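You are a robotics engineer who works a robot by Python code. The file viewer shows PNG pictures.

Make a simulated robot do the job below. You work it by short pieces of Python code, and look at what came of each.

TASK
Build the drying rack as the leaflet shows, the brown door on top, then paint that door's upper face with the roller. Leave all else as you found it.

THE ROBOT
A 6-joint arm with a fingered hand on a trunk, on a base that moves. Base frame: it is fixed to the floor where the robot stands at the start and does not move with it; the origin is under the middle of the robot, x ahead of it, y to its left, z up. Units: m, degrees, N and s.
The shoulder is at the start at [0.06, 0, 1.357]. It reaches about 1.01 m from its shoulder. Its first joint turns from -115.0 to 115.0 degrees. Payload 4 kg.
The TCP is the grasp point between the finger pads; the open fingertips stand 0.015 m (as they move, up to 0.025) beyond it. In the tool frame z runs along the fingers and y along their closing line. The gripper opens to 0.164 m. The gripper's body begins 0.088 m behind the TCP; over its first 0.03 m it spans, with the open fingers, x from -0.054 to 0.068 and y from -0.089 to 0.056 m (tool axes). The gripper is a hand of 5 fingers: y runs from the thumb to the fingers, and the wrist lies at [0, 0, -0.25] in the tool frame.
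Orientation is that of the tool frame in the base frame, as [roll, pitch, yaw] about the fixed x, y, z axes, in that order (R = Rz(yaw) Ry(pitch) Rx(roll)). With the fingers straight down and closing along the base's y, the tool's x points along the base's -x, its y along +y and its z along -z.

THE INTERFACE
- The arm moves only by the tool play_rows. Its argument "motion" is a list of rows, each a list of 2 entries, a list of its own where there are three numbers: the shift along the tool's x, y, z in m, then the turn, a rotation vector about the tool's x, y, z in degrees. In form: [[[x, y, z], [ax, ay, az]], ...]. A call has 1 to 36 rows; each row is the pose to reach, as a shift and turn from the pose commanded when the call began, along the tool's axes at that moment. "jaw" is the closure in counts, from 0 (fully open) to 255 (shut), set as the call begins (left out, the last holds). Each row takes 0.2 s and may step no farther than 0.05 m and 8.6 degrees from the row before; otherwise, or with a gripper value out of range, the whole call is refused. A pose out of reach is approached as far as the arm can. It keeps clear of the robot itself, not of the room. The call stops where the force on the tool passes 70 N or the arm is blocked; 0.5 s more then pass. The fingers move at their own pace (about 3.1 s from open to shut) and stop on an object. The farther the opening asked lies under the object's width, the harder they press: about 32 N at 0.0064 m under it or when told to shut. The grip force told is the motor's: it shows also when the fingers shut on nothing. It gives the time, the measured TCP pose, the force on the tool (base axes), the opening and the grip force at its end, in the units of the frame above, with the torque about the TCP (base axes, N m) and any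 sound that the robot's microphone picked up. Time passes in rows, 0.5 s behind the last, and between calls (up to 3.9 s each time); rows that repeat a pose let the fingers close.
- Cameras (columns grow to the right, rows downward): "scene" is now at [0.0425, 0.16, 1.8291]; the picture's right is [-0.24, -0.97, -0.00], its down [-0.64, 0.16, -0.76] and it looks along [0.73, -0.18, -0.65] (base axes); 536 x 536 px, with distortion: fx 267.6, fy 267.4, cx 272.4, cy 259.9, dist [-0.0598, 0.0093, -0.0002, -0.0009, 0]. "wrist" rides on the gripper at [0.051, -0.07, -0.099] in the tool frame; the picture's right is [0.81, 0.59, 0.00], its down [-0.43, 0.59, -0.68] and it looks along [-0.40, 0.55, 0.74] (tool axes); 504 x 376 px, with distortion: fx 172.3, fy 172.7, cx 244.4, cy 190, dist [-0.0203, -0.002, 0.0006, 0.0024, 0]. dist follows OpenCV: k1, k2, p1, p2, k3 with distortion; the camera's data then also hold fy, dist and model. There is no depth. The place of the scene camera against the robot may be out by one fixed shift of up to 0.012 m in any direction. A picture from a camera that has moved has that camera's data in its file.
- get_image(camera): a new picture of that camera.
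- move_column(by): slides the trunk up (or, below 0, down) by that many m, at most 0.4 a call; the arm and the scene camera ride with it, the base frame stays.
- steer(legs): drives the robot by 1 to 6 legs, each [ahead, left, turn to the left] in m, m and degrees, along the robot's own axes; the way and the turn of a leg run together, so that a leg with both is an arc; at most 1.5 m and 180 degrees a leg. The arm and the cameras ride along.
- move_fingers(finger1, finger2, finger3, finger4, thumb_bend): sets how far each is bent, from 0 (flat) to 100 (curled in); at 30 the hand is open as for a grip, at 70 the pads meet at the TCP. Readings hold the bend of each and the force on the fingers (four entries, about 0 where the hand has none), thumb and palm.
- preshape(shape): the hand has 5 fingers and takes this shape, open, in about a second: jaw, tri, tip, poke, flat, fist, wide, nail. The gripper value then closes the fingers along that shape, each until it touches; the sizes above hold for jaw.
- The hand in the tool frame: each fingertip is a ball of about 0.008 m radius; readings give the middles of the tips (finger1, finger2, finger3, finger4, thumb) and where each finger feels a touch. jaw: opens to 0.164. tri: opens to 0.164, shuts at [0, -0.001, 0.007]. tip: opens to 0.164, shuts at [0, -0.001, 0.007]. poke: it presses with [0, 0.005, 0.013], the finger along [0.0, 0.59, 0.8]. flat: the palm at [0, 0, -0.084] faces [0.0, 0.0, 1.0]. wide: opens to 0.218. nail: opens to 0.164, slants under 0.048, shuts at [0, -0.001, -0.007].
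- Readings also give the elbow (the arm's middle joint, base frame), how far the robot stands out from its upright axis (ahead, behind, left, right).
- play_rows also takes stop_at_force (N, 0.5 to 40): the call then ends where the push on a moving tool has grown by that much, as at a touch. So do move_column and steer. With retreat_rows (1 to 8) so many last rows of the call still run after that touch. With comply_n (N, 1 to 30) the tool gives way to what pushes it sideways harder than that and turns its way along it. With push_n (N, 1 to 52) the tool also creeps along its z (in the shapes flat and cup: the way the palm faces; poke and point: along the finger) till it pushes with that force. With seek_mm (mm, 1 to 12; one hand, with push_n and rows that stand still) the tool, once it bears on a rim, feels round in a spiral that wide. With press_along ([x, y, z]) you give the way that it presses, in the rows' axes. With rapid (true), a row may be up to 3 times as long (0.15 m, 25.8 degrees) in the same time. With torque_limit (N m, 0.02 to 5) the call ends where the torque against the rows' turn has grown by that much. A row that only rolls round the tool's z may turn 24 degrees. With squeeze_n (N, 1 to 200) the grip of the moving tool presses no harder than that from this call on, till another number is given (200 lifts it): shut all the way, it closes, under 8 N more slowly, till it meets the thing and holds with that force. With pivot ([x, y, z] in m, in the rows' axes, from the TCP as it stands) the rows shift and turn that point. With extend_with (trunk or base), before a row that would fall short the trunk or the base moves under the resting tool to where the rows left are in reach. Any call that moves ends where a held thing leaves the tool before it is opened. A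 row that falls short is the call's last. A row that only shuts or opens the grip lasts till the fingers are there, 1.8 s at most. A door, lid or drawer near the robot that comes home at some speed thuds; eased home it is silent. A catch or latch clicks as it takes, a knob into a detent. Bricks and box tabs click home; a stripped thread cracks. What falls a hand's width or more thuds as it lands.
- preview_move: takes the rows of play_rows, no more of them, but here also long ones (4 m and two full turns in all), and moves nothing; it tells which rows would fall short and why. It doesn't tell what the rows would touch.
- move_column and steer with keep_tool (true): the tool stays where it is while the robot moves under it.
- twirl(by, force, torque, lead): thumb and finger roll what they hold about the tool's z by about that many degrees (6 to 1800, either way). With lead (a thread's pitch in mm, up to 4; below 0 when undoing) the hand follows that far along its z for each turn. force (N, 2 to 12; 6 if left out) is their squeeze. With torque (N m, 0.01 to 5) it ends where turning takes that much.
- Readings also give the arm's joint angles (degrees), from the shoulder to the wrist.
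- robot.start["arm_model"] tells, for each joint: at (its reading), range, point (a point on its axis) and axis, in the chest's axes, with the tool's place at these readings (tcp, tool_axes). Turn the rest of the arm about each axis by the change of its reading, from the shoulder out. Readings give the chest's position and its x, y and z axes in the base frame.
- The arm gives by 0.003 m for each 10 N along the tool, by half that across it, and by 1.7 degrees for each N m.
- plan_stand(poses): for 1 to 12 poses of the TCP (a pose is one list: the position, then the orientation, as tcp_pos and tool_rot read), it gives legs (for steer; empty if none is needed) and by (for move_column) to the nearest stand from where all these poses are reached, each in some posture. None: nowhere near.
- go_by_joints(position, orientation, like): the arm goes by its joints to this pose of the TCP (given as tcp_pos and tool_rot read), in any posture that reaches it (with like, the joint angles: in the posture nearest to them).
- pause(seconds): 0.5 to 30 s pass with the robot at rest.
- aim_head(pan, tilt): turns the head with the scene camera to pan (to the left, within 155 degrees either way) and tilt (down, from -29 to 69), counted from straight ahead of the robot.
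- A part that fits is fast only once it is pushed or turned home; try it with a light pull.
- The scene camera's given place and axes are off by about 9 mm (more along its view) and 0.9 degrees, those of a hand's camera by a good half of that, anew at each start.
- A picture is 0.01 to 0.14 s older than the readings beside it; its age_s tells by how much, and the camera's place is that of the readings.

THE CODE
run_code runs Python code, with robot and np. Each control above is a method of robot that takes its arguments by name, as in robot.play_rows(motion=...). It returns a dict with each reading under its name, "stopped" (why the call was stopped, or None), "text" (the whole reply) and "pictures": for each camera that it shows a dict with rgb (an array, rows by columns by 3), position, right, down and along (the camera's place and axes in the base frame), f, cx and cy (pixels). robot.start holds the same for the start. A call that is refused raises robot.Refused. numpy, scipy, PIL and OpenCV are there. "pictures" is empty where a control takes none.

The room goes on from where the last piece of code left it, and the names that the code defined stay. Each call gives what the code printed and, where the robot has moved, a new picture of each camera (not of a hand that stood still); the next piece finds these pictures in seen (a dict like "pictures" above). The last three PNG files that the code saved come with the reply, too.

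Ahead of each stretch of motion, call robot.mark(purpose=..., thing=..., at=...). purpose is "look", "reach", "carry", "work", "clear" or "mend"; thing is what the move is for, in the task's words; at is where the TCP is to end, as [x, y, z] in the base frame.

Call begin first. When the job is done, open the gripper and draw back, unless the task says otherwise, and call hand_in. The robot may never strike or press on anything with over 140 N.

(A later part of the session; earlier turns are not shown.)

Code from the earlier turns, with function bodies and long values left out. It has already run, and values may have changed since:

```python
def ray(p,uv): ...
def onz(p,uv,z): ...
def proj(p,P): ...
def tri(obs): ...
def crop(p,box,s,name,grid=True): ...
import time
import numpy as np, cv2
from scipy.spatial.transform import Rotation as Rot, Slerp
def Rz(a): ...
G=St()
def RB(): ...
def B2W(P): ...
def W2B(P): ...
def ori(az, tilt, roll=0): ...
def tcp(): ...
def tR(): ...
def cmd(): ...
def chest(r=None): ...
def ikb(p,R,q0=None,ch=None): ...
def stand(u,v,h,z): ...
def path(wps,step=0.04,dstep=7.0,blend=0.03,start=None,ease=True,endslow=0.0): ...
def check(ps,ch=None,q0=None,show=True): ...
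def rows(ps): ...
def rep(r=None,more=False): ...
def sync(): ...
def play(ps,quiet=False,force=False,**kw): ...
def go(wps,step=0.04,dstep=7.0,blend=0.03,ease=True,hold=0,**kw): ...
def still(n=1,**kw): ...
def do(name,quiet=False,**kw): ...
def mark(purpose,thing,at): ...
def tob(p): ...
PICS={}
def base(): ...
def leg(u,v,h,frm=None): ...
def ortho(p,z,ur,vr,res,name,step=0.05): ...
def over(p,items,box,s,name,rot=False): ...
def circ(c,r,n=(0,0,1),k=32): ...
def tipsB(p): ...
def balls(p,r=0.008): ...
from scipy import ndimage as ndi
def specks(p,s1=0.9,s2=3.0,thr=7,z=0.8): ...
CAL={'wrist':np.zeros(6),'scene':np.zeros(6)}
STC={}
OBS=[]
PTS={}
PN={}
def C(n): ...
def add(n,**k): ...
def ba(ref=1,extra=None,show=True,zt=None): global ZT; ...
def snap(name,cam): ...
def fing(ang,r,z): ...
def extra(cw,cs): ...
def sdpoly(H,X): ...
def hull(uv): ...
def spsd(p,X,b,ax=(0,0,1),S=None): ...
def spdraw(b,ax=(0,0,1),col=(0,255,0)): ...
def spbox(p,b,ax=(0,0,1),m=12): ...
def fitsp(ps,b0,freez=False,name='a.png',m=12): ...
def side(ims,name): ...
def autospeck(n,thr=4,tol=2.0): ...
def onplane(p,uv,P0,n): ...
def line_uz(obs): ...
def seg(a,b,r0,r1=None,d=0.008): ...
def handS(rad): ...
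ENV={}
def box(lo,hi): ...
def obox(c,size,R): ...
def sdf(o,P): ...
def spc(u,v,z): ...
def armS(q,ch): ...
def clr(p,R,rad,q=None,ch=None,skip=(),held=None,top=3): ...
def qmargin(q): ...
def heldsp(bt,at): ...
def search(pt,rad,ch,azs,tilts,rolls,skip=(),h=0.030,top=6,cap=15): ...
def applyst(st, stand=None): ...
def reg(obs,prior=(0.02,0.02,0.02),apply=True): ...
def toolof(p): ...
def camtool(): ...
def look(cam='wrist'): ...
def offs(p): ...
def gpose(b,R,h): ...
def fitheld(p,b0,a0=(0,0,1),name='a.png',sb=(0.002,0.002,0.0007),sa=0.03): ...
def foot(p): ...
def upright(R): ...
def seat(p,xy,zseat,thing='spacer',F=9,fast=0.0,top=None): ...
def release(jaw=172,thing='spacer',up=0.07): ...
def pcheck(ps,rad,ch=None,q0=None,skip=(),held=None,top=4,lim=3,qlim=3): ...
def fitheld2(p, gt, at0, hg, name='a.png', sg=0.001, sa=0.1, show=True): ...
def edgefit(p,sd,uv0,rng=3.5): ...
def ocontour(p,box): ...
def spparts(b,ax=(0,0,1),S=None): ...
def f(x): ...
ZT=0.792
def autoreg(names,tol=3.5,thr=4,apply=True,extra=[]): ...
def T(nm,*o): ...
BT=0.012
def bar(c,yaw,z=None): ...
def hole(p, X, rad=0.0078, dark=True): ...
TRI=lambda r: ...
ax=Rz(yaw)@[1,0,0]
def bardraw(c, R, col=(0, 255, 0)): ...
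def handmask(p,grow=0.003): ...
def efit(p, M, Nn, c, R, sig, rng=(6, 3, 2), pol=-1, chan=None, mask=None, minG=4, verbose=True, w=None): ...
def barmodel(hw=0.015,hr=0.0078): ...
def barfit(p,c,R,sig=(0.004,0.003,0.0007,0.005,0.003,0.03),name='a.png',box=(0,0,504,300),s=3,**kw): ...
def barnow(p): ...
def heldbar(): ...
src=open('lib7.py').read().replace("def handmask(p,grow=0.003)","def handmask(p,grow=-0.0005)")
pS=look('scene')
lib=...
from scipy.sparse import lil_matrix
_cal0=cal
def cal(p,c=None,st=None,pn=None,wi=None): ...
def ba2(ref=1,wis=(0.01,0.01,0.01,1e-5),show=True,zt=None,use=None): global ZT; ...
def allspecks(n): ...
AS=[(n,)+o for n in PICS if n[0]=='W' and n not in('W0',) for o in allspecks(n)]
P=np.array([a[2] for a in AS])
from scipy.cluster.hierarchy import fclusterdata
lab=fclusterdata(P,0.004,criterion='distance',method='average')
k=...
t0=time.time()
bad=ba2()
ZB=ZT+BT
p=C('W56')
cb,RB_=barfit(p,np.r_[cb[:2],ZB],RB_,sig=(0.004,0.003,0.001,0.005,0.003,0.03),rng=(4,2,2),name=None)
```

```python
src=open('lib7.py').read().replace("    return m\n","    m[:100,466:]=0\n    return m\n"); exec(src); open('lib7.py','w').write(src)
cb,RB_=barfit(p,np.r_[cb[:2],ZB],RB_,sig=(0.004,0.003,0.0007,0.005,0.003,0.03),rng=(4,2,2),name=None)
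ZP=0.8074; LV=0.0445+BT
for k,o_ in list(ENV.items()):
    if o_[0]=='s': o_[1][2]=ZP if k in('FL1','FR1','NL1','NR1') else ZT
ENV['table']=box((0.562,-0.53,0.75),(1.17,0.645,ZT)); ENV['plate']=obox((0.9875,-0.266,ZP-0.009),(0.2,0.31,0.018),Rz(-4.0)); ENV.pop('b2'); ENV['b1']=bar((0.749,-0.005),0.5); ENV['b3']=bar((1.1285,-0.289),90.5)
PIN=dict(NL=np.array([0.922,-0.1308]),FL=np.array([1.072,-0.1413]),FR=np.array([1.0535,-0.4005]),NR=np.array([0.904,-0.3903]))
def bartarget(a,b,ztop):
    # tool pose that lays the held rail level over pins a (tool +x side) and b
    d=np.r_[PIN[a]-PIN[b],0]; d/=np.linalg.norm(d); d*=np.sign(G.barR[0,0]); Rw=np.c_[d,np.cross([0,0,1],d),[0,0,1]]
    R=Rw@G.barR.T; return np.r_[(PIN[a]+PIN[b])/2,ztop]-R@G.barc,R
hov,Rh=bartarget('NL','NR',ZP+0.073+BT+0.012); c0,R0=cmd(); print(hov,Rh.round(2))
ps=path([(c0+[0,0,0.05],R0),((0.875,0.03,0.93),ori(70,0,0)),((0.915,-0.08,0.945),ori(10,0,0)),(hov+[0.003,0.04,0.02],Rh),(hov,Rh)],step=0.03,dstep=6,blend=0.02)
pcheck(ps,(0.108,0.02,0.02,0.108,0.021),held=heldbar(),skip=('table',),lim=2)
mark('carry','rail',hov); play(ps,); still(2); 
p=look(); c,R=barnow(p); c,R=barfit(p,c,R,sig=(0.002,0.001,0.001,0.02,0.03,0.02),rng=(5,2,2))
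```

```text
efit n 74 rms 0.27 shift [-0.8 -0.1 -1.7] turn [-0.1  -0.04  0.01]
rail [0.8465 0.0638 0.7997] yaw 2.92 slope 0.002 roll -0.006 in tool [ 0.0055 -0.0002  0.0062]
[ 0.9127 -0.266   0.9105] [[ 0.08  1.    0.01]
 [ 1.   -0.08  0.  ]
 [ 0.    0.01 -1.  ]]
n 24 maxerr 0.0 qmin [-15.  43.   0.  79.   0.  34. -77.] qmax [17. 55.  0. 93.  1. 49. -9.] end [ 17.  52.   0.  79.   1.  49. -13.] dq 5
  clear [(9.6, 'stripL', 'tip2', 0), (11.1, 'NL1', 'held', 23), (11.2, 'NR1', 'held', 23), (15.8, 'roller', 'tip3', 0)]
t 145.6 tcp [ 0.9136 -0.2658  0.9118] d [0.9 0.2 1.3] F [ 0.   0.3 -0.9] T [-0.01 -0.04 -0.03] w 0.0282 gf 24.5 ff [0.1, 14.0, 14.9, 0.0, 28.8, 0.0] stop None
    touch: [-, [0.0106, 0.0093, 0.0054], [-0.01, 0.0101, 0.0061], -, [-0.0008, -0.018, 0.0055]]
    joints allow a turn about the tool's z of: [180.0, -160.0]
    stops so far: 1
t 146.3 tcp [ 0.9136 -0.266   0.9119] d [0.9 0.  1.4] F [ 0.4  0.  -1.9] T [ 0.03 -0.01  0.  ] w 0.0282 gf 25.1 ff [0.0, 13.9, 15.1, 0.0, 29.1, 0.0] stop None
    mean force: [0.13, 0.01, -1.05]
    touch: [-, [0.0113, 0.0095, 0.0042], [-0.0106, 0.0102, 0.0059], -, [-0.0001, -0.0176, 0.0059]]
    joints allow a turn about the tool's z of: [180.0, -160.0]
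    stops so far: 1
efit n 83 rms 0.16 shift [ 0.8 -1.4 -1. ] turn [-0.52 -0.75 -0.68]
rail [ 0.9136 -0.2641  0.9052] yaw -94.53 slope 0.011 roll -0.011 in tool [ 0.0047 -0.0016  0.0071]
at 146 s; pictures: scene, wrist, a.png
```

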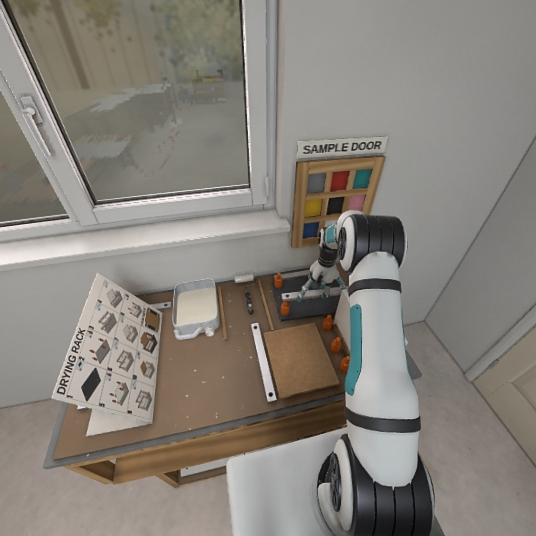

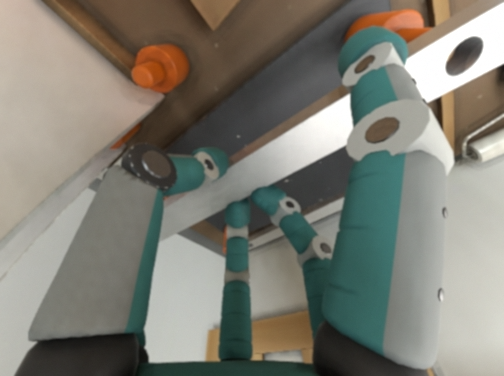

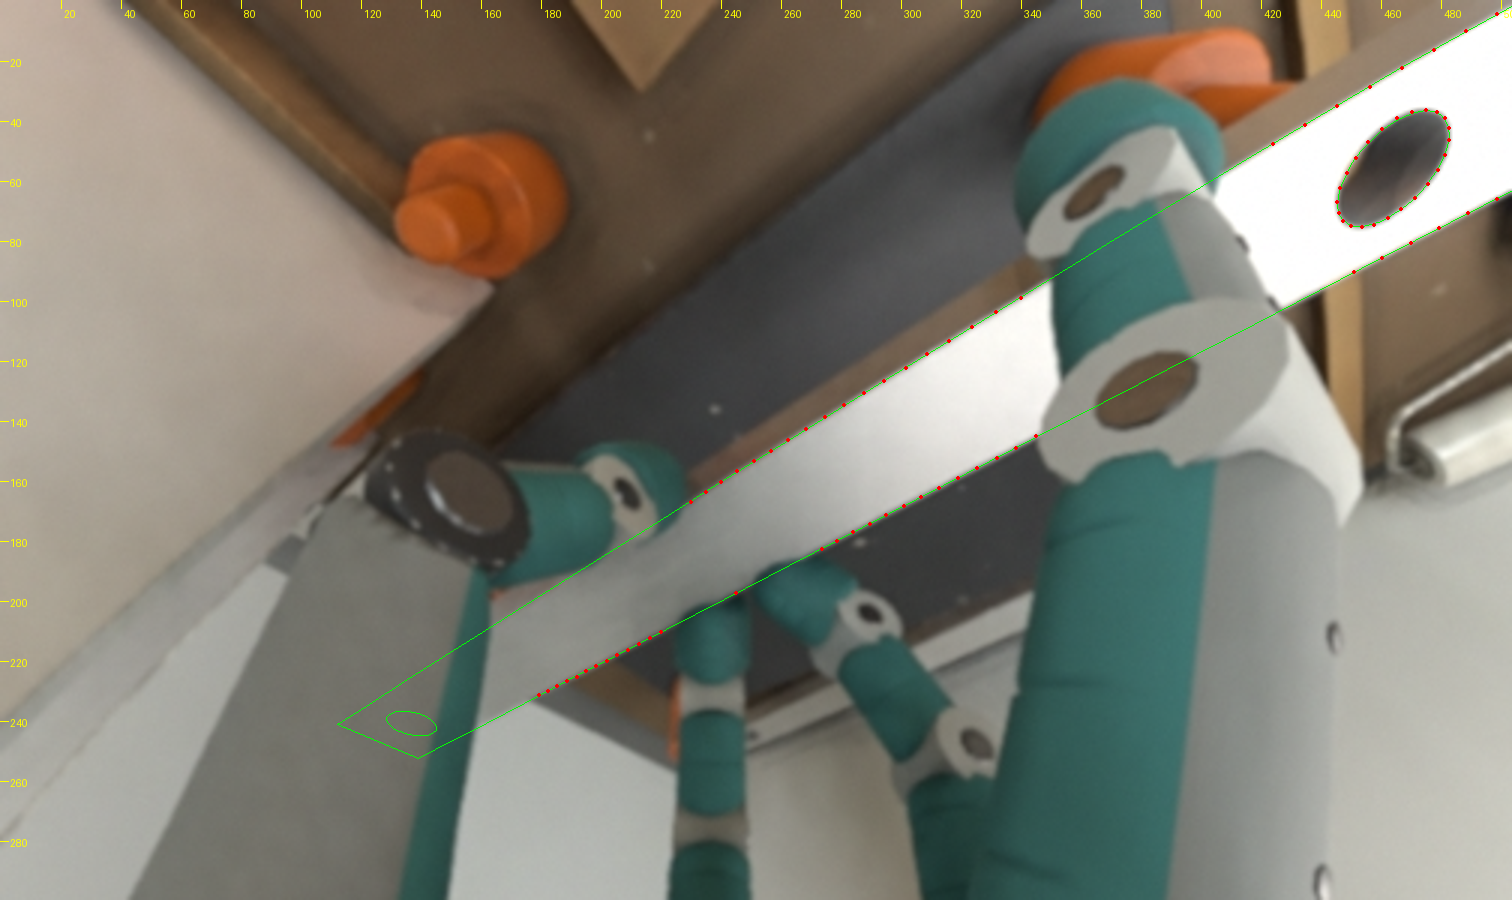

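```python
src=open('lib7.py').read().replace("hw=0.015,hr=0.0078","hw=0.014,hr=0.0074"); exec(src); open('lib7.py','w').write(src)
BT=0.014; ZB=ZT+BT; LV=0.0445+BT
def bardraw(c,R,col=(0,255,0)):
    k=np.linspace(-.15,.15,16)
    out=[(c+np.c_[k,np.full(16,y),np.full(16,z)]@R.T,col) for y,z in((-.014,0),(.014,0),(-.014,-BT),(.014,-BT))]
    out+=[(c+np.array([[x,-.014,0],[x,.014,0]])@R.T,col) for x in(-.15,.15)]+[(circ(c+R[:,0]*x,0.0074,R[:,2]),col) for x in(-.13,.13)]
    return out
c1,R1=barfit(C('W56'),np.r_[cb[:2],ZB],RB_,sig=(0.004,0.003,0.003,0.005,0.003,0.03),rng=(6,2,2),name=None); print(c1-R1[:,0]*0.13)
nW=G.last; c,R=barnow(p); c,R=barfit(p,c,R,sig=(0.003,0.002,0.002,0.02,0.03,0.02),rng=(5,2,2),name=None)
print('holes',c-R[:,0]*0.13,c+R[:,0]*0.13)
bn=fitsp([p],np.r_[PIN['NL'],ZP],name=None,m=8); print(fitsp([p],np.r_[0.8266,-0.2765,ZT],name=None))
over(p,bardraw(c,R)+spdraw(np.r_[PIN['NL'],ZP],col=(0,0,255))+[(PTS[k],(255,0,0)) for k in PTS if k[0] in 'tq']+[(PTS['dFR'],(255,0,0)),(PTS['h3r'],(255,0,0))],(180,0,504,260),5,'a.png')
pS=look('scene'); over(pS,bardraw(c,R)[:2]+bardraw(c,R)[4:]+[x for k in PIN for x in spdraw(np.r_[PIN[k],ZP],col=(0,0,255))[-1:]],(265,255,360,325),14,'b.png')
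```

```text
efit n 69 rms 0.18 shift [ 5. -4.  2.] turn [ 0.05 -0.01 -0.01]
rail [0.8517 0.0601 0.8054] yaw 2.91 slope 0.002 roll -0.005 in tool [ 0.0005 -0.0041  0.0005]
[0.7218 0.0535 0.8051]
efit n 78 rms 0.15 shift [ 0.4 -1.6 -0.7] turn [-0.06 -0.92 -0.8 ]
rail [ 0.9092 -0.2685  0.9112] yaw -94.66 slope 0.014 roll -0.002 in tool [-0.     -0.0056  0.0011]
holes [ 0.9197 -0.1389  0.9093] [ 0.8986 -0.398   0.913 ]
spacer [ 0.9214 -0.1316  0.8074] rms 0.43 n 142
spacer [ 0.8257 -0.2786  0.7894] rms 0.35 n 200
[ 0.8257 -0.2786  0.7894]
at 146 s; pictures: a.png, b.png
```

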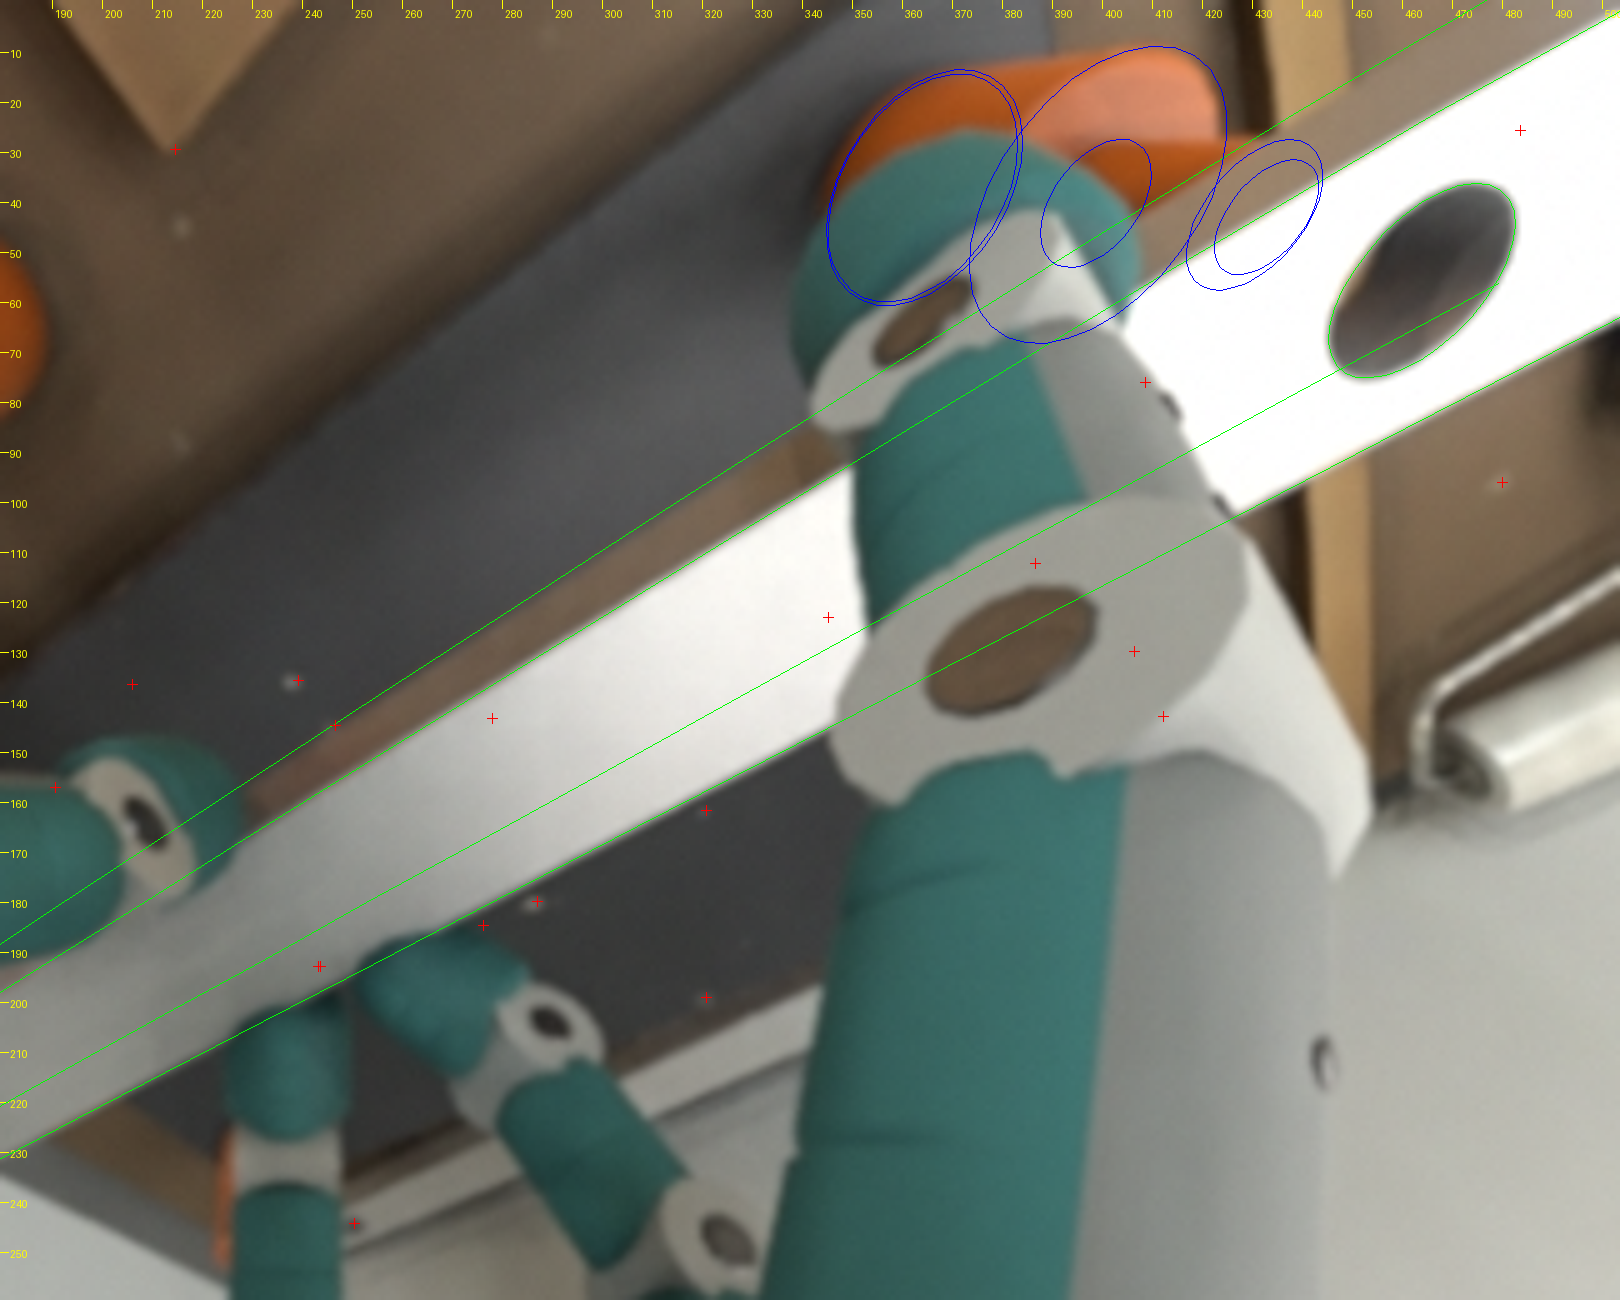

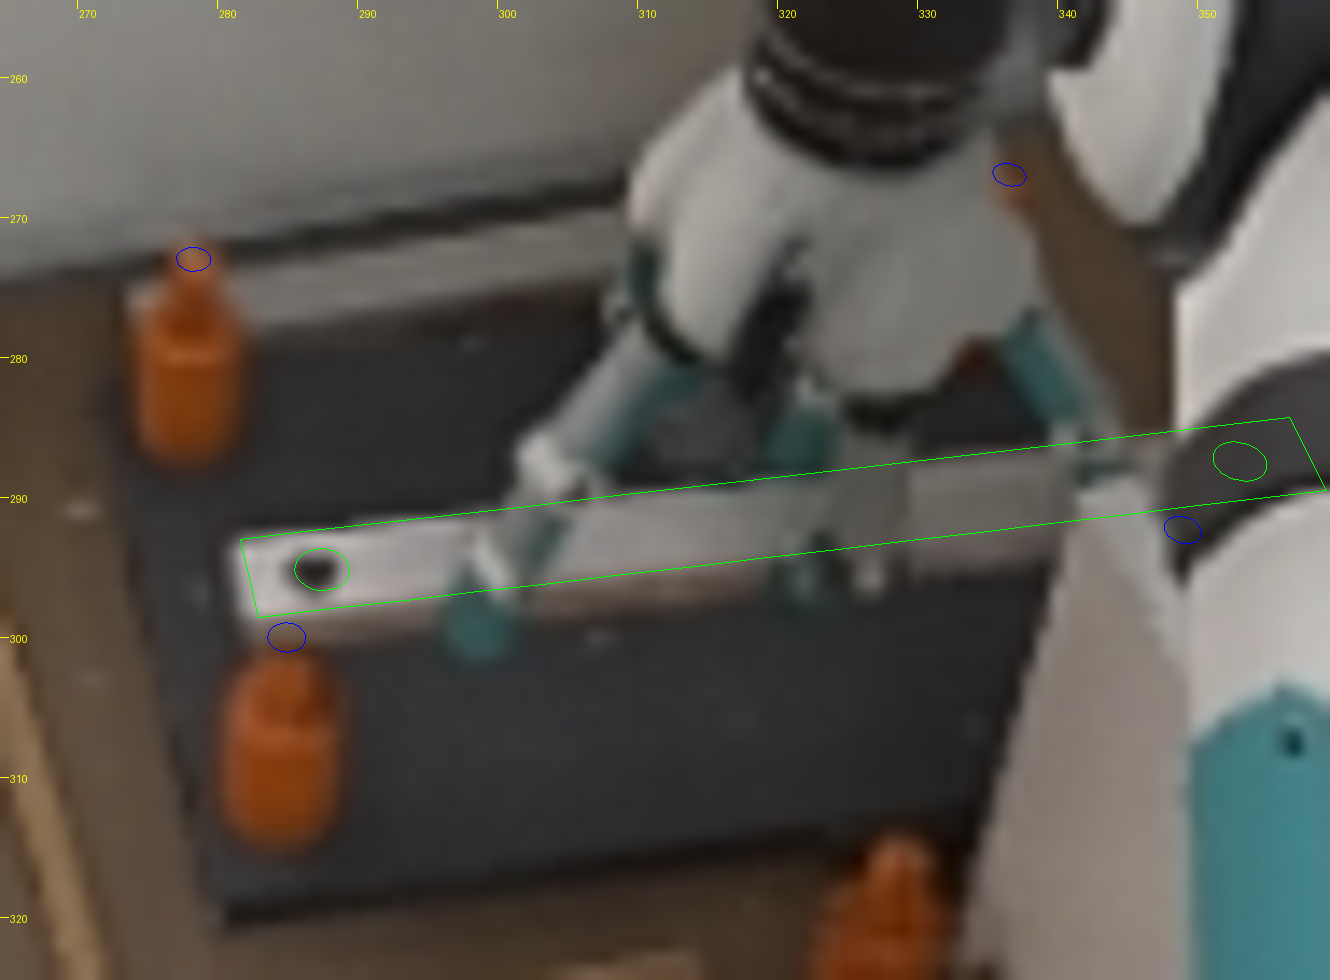

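```python
src=open('lib7.py').read().replace("hw=0.014,hr=0.0074","hw=0.0143,hr=0.0075"); exec(src); open('lib7.py','w').write(src)
c1,R1=barfit(C('W56'),np.r_[cb[:2],ZB],RB_,sig=(0.004,0.003,0.003,0.005,0.003,0.03),rng=(6,2,2),name=None)
c,R=barnow(p); c,R=barfit(p,c,R,sig=(0.003,0.002,0.002,0.01,0.004,0.02),rng=(5,2,2),name=None)
print('holes',c-R[:,0]*0.13,c+R[:,0]*0.13)
PIN['NL']=np.array([0.9214,-0.1316]); PIN['NR']=np.array([0.9033,-0.3912])
def baralign(p,a,b,ztop):
    t,Rt=bartarget(a,b,ztop); tp,R=toolof(p); c0,R0=p['cmd']
    return c0+(t-tp),Rt@R.T@R0
t1,R1=baralign(p,'NL','NR',ZP+0.073+BT+0.004); print(t1-cmd()[0],np.degrees(Rot.from_matrix(R1@cmd()[1].T).as_rotvec()))
mark('work','rail',t1+[0,0,-0.033])
go([(t1,R1)],step=0.005,quiet=True)
go([(t1+[0,0,-0.040],R1)],step=0.003,ease=False,stop_at_force=3.5)
p=look(); c,R=barnow(p); c,R=barfit(p,c,R,sig=(0.003,0.002,0.002,0.02,0.03,0.02),rng=(8,3,2)); print('seat top',ZP+LV)
```

```text
efit n 70 rms 0.19 shift [ 3.4 -2.7  0.2] turn [ 0.03 -0.01 -0.  ]
rail [0.85   0.0612 0.8037] yaw 2.92 slope 0.002 roll -0.005 in tool [ 0.002  -0.0028  0.0022]
efit n 81 rms 0.21 shift [ 1.  -0.8 -1.7] turn [ 0.01 -0.26 -0.34]
rail [ 0.9112 -0.2675  0.9084] yaw -94.20 slope 0.003 roll -0.001 in tool [ 0.0011 -0.0037  0.004 ]
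holes [ 0.9207 -0.1379  0.908 ] [ 0.9017 -0.3972  0.9087]
[ 0.0012  0.0061 -0.01  ] [ 0.1429 -0.084   0.2144]
t 150.7 tcp [ 0.9155 -0.2621  0.8695] d [ 1.6 -2.2  8.9] F [-0.1 -0.4  1.2] T [ 0.03 -0.02  0.01] w 0.0283 gf 25.5 ff [0.1, 15.0, 15.0, 0.0, 29.7, 0.0] stop stopped in row 13: the force on the tool changed by as much as was asked; the commanded pose now lies on the row's line, as far along as the tool got
    touch: [-, [0.013, 0.0086, 0.0049], [-0.0104, 0.0097, 0.0067], -, [-0.0005, -0.0176, 0.006]]
    joints allow a turn about the tool's z of: [180.0, -160.0]
    stops so far: 1
    stopped in row 13: the force on the tool changed by as much as was asked; the commanded pose now lies on the row's line, as far along as the tool got
efit n 72 rms 0.39 shift [-0.   0.1  0.4] turn [-0.54  0.45  0.52]
rail [ 0.912  -0.2611  0.8656] yaw -93.66 slope -0.008 roll -0.012 in tool [ 0.0011 -0.0036  0.0035]
seat top 0.8659
at 151 s; pictures: scene, wrist, a.png
```

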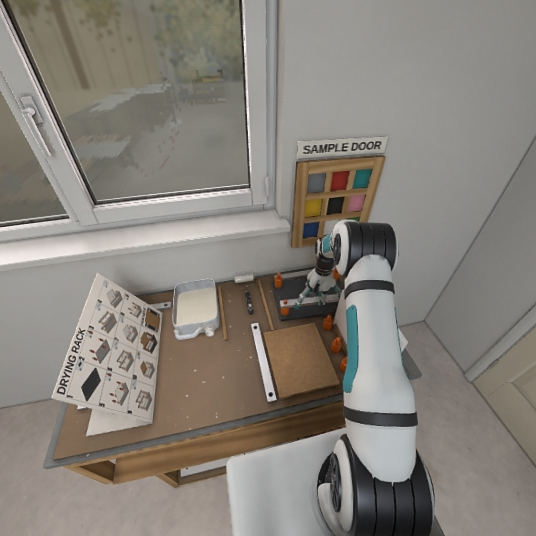

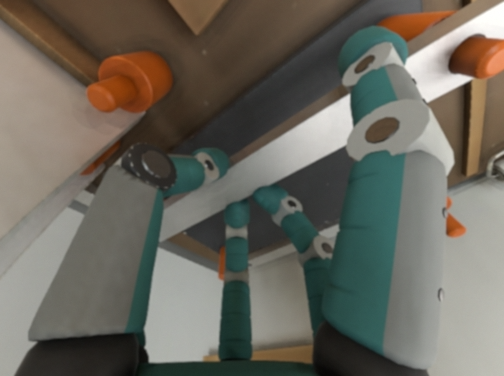

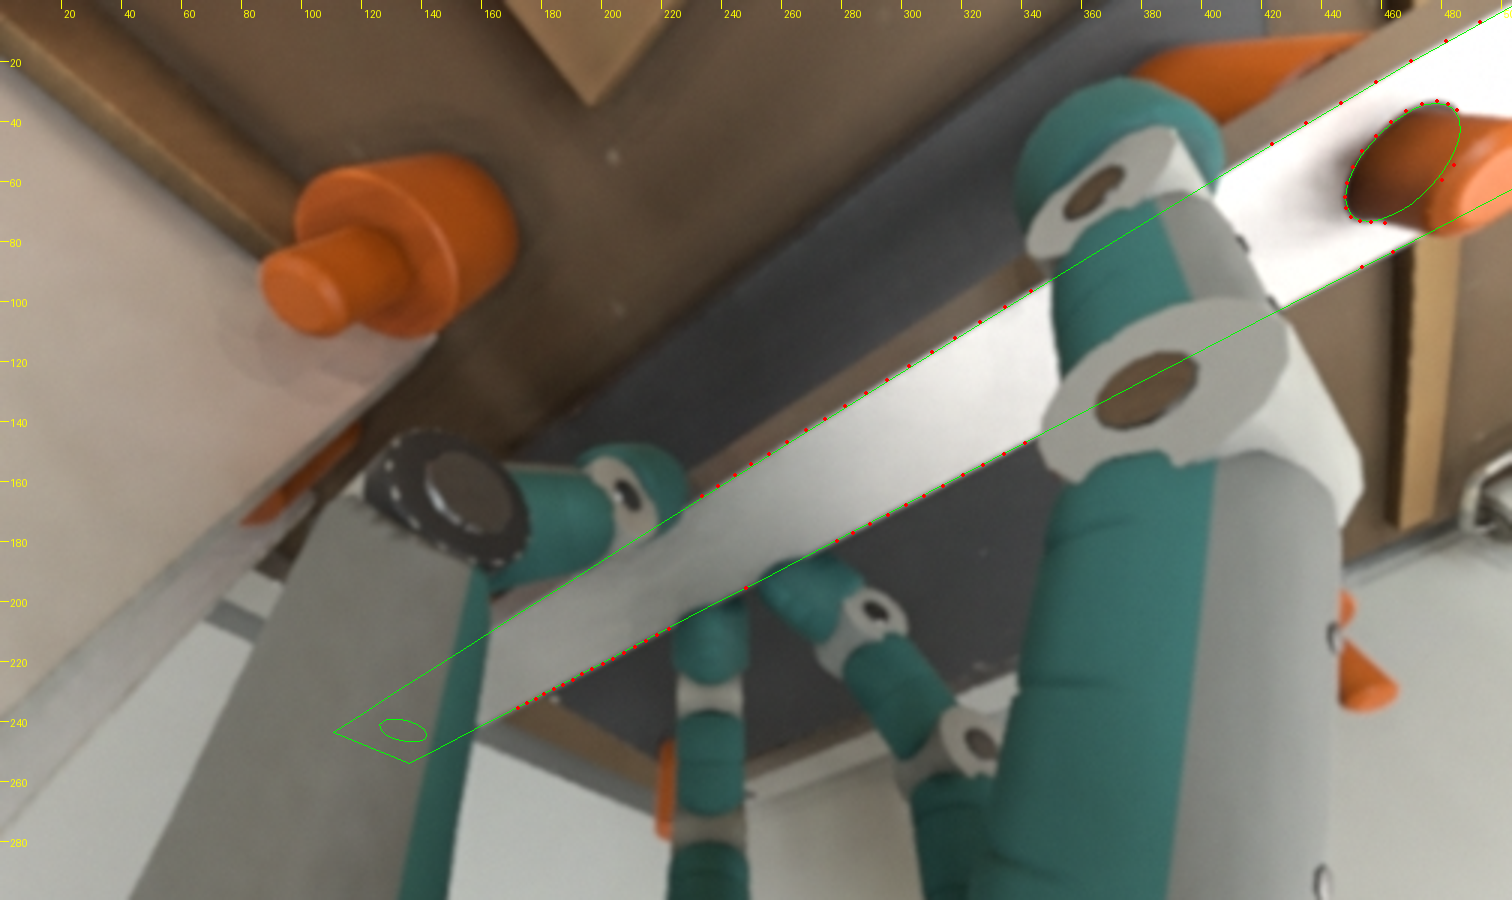

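```python
RAIL=lambda a,b,z:obox(np.r_[(PIN[a]+PIN[b])/2,z+BT/2],(0.30,0.028,BT),Rz(86))
ENV['railN1']=RAIL('NL','NR',ZP+0.0445); ENV['NL1']=spc(*PIN['NL'],ZP); ENV['NR1']=spc(*PIN['NR'],ZP)
c0,R0=cmd()
ps=path([(c0+[0.004,0,0.05],R0),(c0+[0.0,0.04,0.17],R0),((0.74,-0.16,1.12),ori(0,0,10))],blend=0.025); pcheck(ps,(0.115,0.03,0.03,0.115,0.03),skip=('railN1',),lim=2)
release(186,'rail'); play(ps)
pS=look('scene'); p=look()
crop(pS,(250,250,380,340),10,'a.png')
side([ortho(C('S23'),0,(-0.1,1.3),(-1.6,-0.4),0.002,None,step=0.1),ortho(C('S0'),0,(-0.1,1.3),(-1.6,-0.4),0.002,None,step=0.1)],'b.png')
```

```text
n 12 maxerr 0.0 qmin [ 10.   6.   0.  77.   0.  47. -19.] qmax [ 16.  55.   0. 116.   1.  60. -10.] end [ 10.   6.   0. 116.   0.  58. -19.] dq 7
  clear [(22.4, 'NR1', 'tip3', 0), (22.9, 'NL1', 'tip0', 0), (29.3, 'door1', 'tip3', 3), (29.3, 'door2', 'tip3', 0)]
open 0.0449 0.1
t 155.0 tcp [ 0.7401 -0.159   1.1204] d [0.1 1.  0.4] F [-0.4 -0.6  0. ] T [ 0.01 -0.02  0.01] w 0.045 gf 0.0 ff [0.0, 0.0, 0.0, 0.1, 0.0, 0.1] stop None
    joints allow a turn about the tool's z of: [190.0, -150.0]
    stops so far: 1
at 155 s; pictures: scene, wrist, a.png, b.png
```

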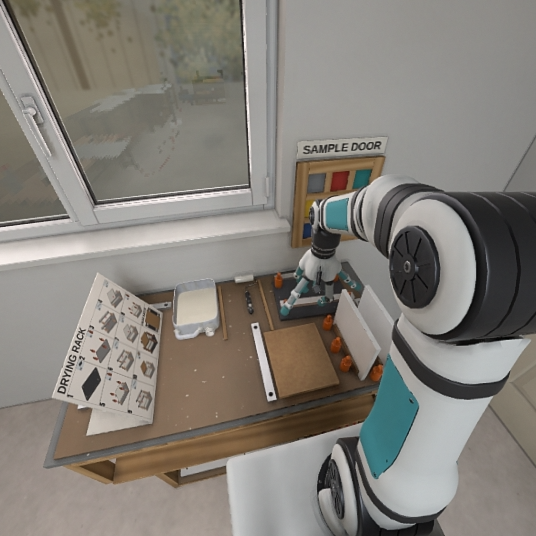

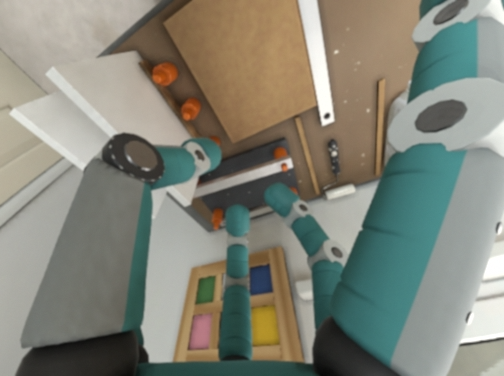

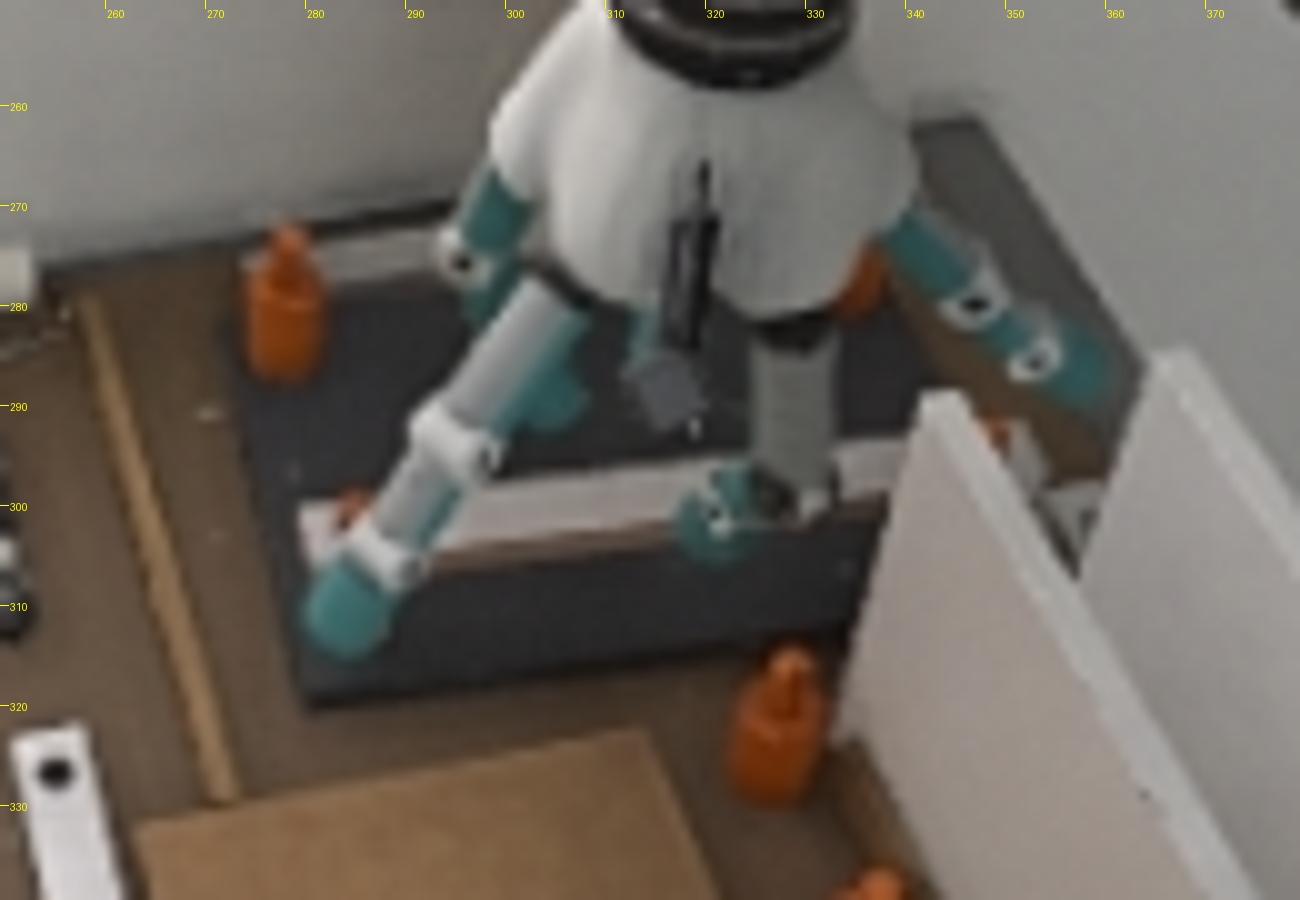

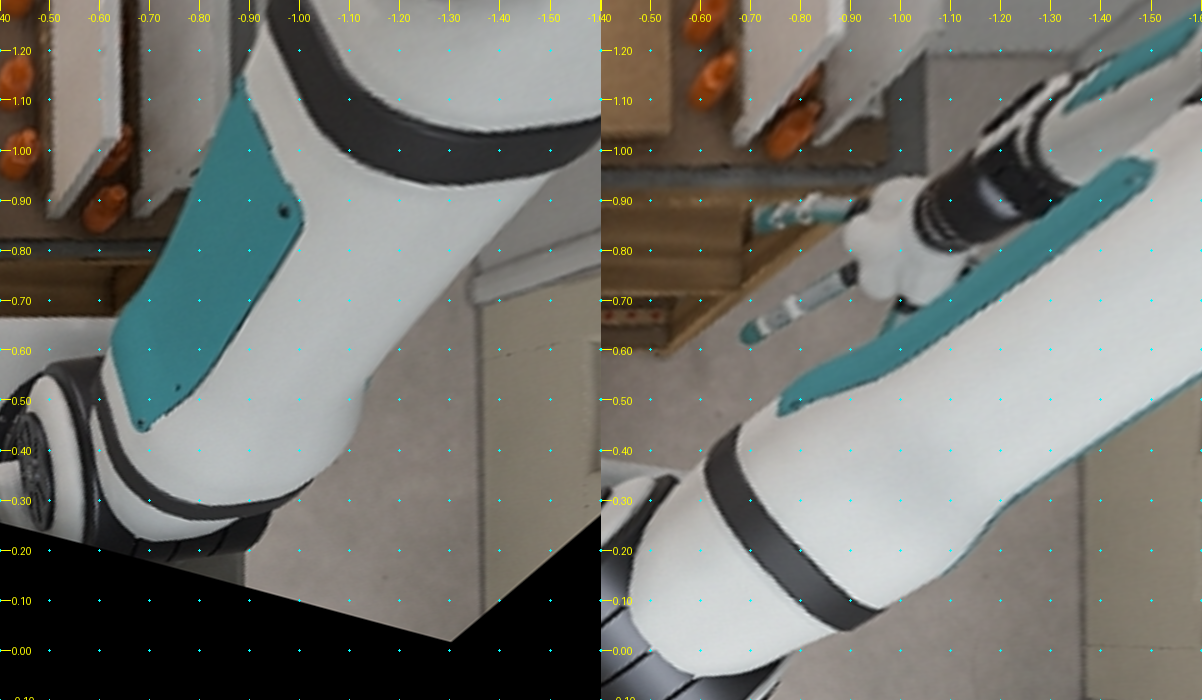

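```python
b=base(); w1=np.array([0.22,-0.66,0]); w2=np.array([0.48,-0.93,60]); w3=np.array([0.825,-0.965,90])
mark('reach','rail',(1.09,-0.52,0.86))
do('steer',legs=[leg(*w1),leg(*w2,frm=w1),leg(*w3,frm=w2)],quiet=True); G.stand=8; print(base(),G.r['stopped'],G.r['t'])
pS=look('scene'); nS=G.last; p=look(); nW=G.last; print(nS,nW)
crop(pS,(130,230,350,450),6,'a.png'); crop(p,(0,0,504,376),3,'b.png')
```

```text
[ 0.8147 -0.9687 88.7723] None 163.2
S63 W64
at 163 s; pictures: scene, wrist, a.png, b.png
```

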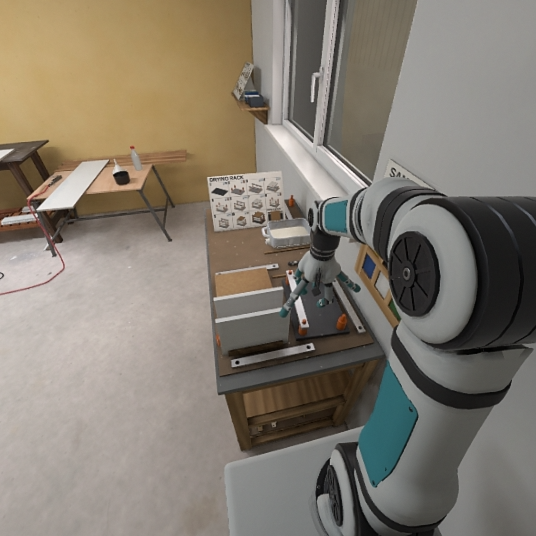

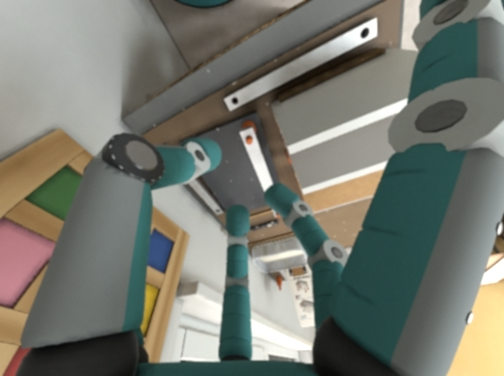

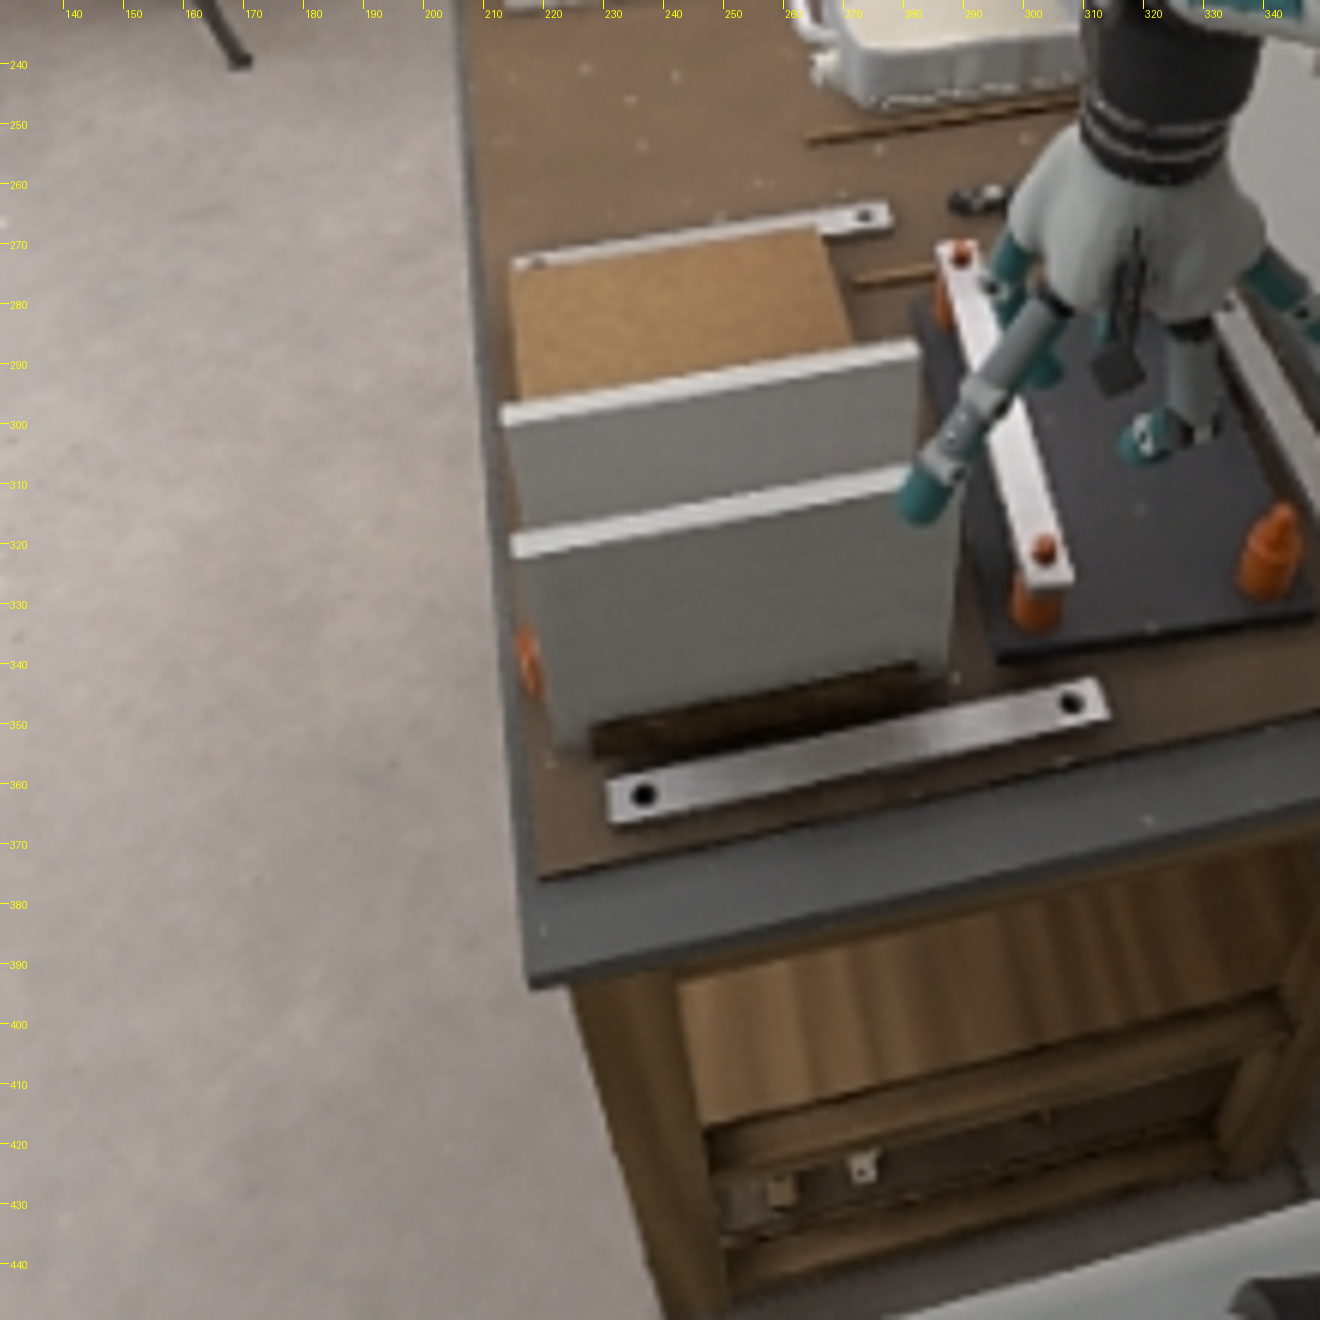

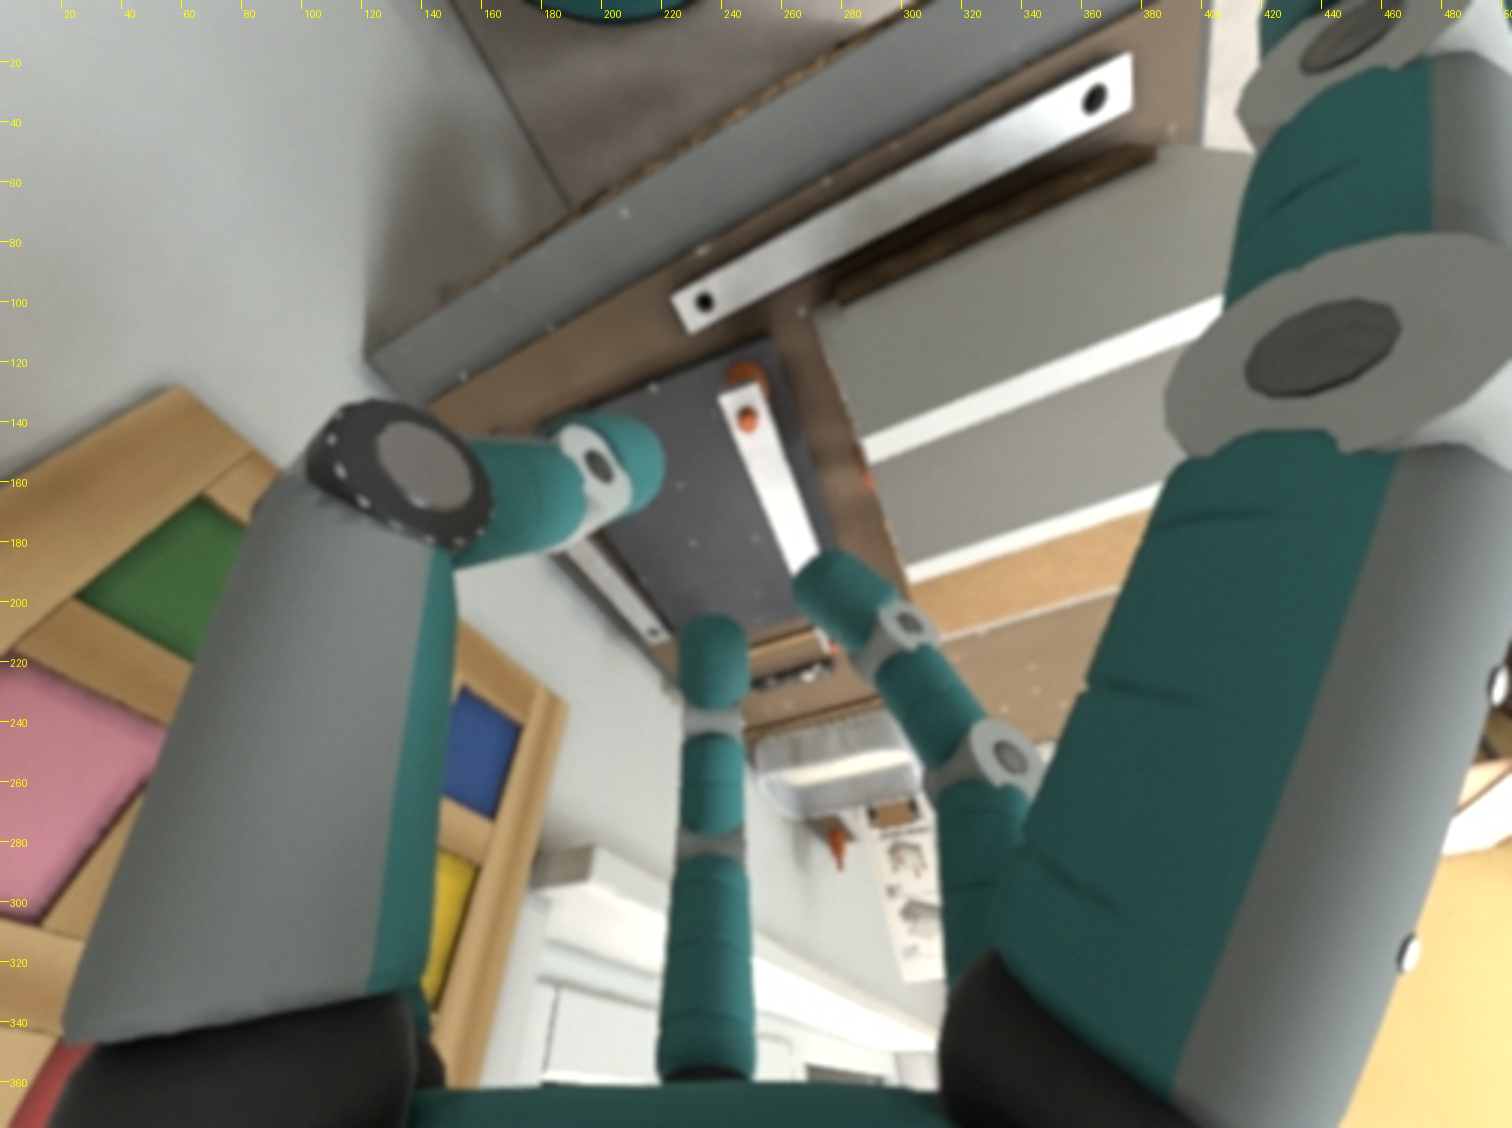

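```python
zt1=ZP+0.072
reg([('S63','h1f',(273.7,265.3)),('S63','h3l',(334.5,280.3)),('S63',np.r_[PIN['NL'],zt1],(289.6,271.3)),('S63',np.r_[PIN['NR'],zt1],(303.5,320.3)),('S63',np.r_[PIN['FR'],zt1],(343,314.7)),('S63','t1',(242,241.8)),('S63','t2',(234.5,245.8)),('S63','t3',(227,240.6)),('S63','t5',(236.6,253.6)),('S63','dFL',(265.5,267.3)),
 ('W64','h3l',(217.3,210)),('W64','q1',(230.5,180)),('W64','q2',(251,178.5)),('W64',np.r_[PIN['NR'],zt1],(248.7,140.5))])
add('S63',h1f=(273.7,265.3),h3l=(334.5,280.3),t1=(242,241.8),t2=(234.5,245.8),t3=(227,240.6),t5=(236.6,253.6),dFL=(265.5,267.3),h4n=(236.8,361.8),h4f=(308,346.7),qr1=(321,333.8),tr1=(288.7,342.3),tr2=(307,356.3),tr3=(320.8,366),tr4=(221.3,356.7),w1n=(213.3,298.9),w1f=(282.3,287.6),w2n=(214.8,320.5),cFR=(217.5,392))
add('W64',h3l=(217.3,210),q1=(230.5,180),q2=(251,178.5),h4n=(364.3,32.3),h4f=(234.3,100),qr1=(217.3,128.3),tr1=(267,103),tr2=(233.3,82.3),tr3=(207.7,70),tr4=(390,42.5),w1f=(302,191.3),w2f=(288.2,150),cBR=(123,118.5))
add('S2',h4f=(359,301)); add('S23',h4n=(349.5,372.7))
print(ba2()); applyst(STC[8]); print(base())
for k in('h4n','h4f','w1n','w1f','w2n','w2f','cFR','cBR','h3l','h3r','tr3'): print(k,PTS[k])
p=C('W64'); pS=C('S63')
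print('door thickness',onz(p,[(287,146.5),(289.5,153.5),(301,189),(303,193.7)],PTS['w1f'][2]))
print('stand',tri([(p,(282,101)),(pS,(282,339.7))]),tri([(p,(384.5,49)),(pS,(228.3,349.5))]),onz(p,[(275,94),(376,47)],ZT))
print('board',tri([(p,(59,129)),(C('S23'),(328,245))]),tri([(p,(189,235)),(C('S23'),(248.5,256))]),'sill end',tri([(p,(195,282)),(C('S23'),(243,235))]))
```

```text
stand [-26.22   9.66   1.61] res [[0.1, 0.0], [-0.3, -0.3], [0.7, -0.8], [1.3, -0.5], [1.3, -0.4], [0.5, 0.1], [-0.0, 0.3], [-0.0, 0.2], [-0.1, 0.1], [0.4, -0.7], [0.4, -0.2], [0.4, -0.1], [0.6, -0.2], [0.1, -1.0]]
wrist [ 3.3 -5.2  8.5] [-0.09  1.08 -0.07] sd [0.2 0.9 0.8] intr [ 0.0003 -0.0005 -0.0005  0.    ] [0.01 0.01 0.01 0.  ] scene [ 2.   2.3 -1.1] [-0.73 -0.29 -0.82] ZT 0.7890 +- 0.0011 plate 0.8069 wrist med 0.14 n 237 cost 58
{0: [-0.4, -3.6, -0.2], 2: [-0.2, 1.0, 0.1], 3: [-0.0, 0.7, 0.1], 4: [0.2, 0.4, -0.0], 5: [0.2, 0.8, 0.0], 6: [-1.2, 0.2, 0.1], 7: [-0.1, 0.1, -0.0], 8: [-2.9, -1.4, 0.4]}
[('W40', 'ta93')]
[ 0.8201 -0.9612 90.8146]
h4n [ 0.6461 -0.4584  0.7998]
h4f [ 0.9074 -0.4542  0.8011]
w1n [ 0.5999 -0.317   0.9889]
w1f [ 0.8383 -0.3157  0.988 ]
w2n [ 0.6    -0.4073  0.9885]
w2f [ 0.839  -0.4049  0.9874]
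cFR [ 0.57   -0.5392  0.7779]
cBR [ 1.1761 -0.5302  0.7804]
h3l [ 1.1272 -0.1585  0.802 ]
h3r [ 1.1299 -0.4188  0.8017]
tr3 [ 0.9322 -0.5254  0.789 ]
door thickness [[ 0.8392 -0.4112  0.988 ]
 [ 0.839  -0.3987  0.988 ]
 [ 0.8389 -0.3215  0.988 ]
 [ 0.8381 -0.3087  0.988 ]]
stand (array([ 0.8164, -0.4168,  0.822 ]), [array([-0.7, -0.3]), array([-0.3, -0.3])]) (array([ 0.6244, -0.4226,  0.8262]), [array([1.1, 1.2]), array([0.4, 0.7])]) [[ 0.8226 -0.4248  0.789 ]
 [ 0.6204 -0.4235  0.789 ]]
board (array([ 1.1683, -0.5719,  0.9306]), [array([ 1.4, -0.8]), array([-0.1, -0.5])]) (array([ 1.179 , -0.2101,  0.92  ]), [array([ 0.1, -0.1]), array([-0. , -0.1])]) sill end (array([ 1.1448, -0.1898,  1.0543]), [array([-1.3,  1.7]), array([0. , 1.2])])
at 163 s; pictures: none, as the robot has not moved
```

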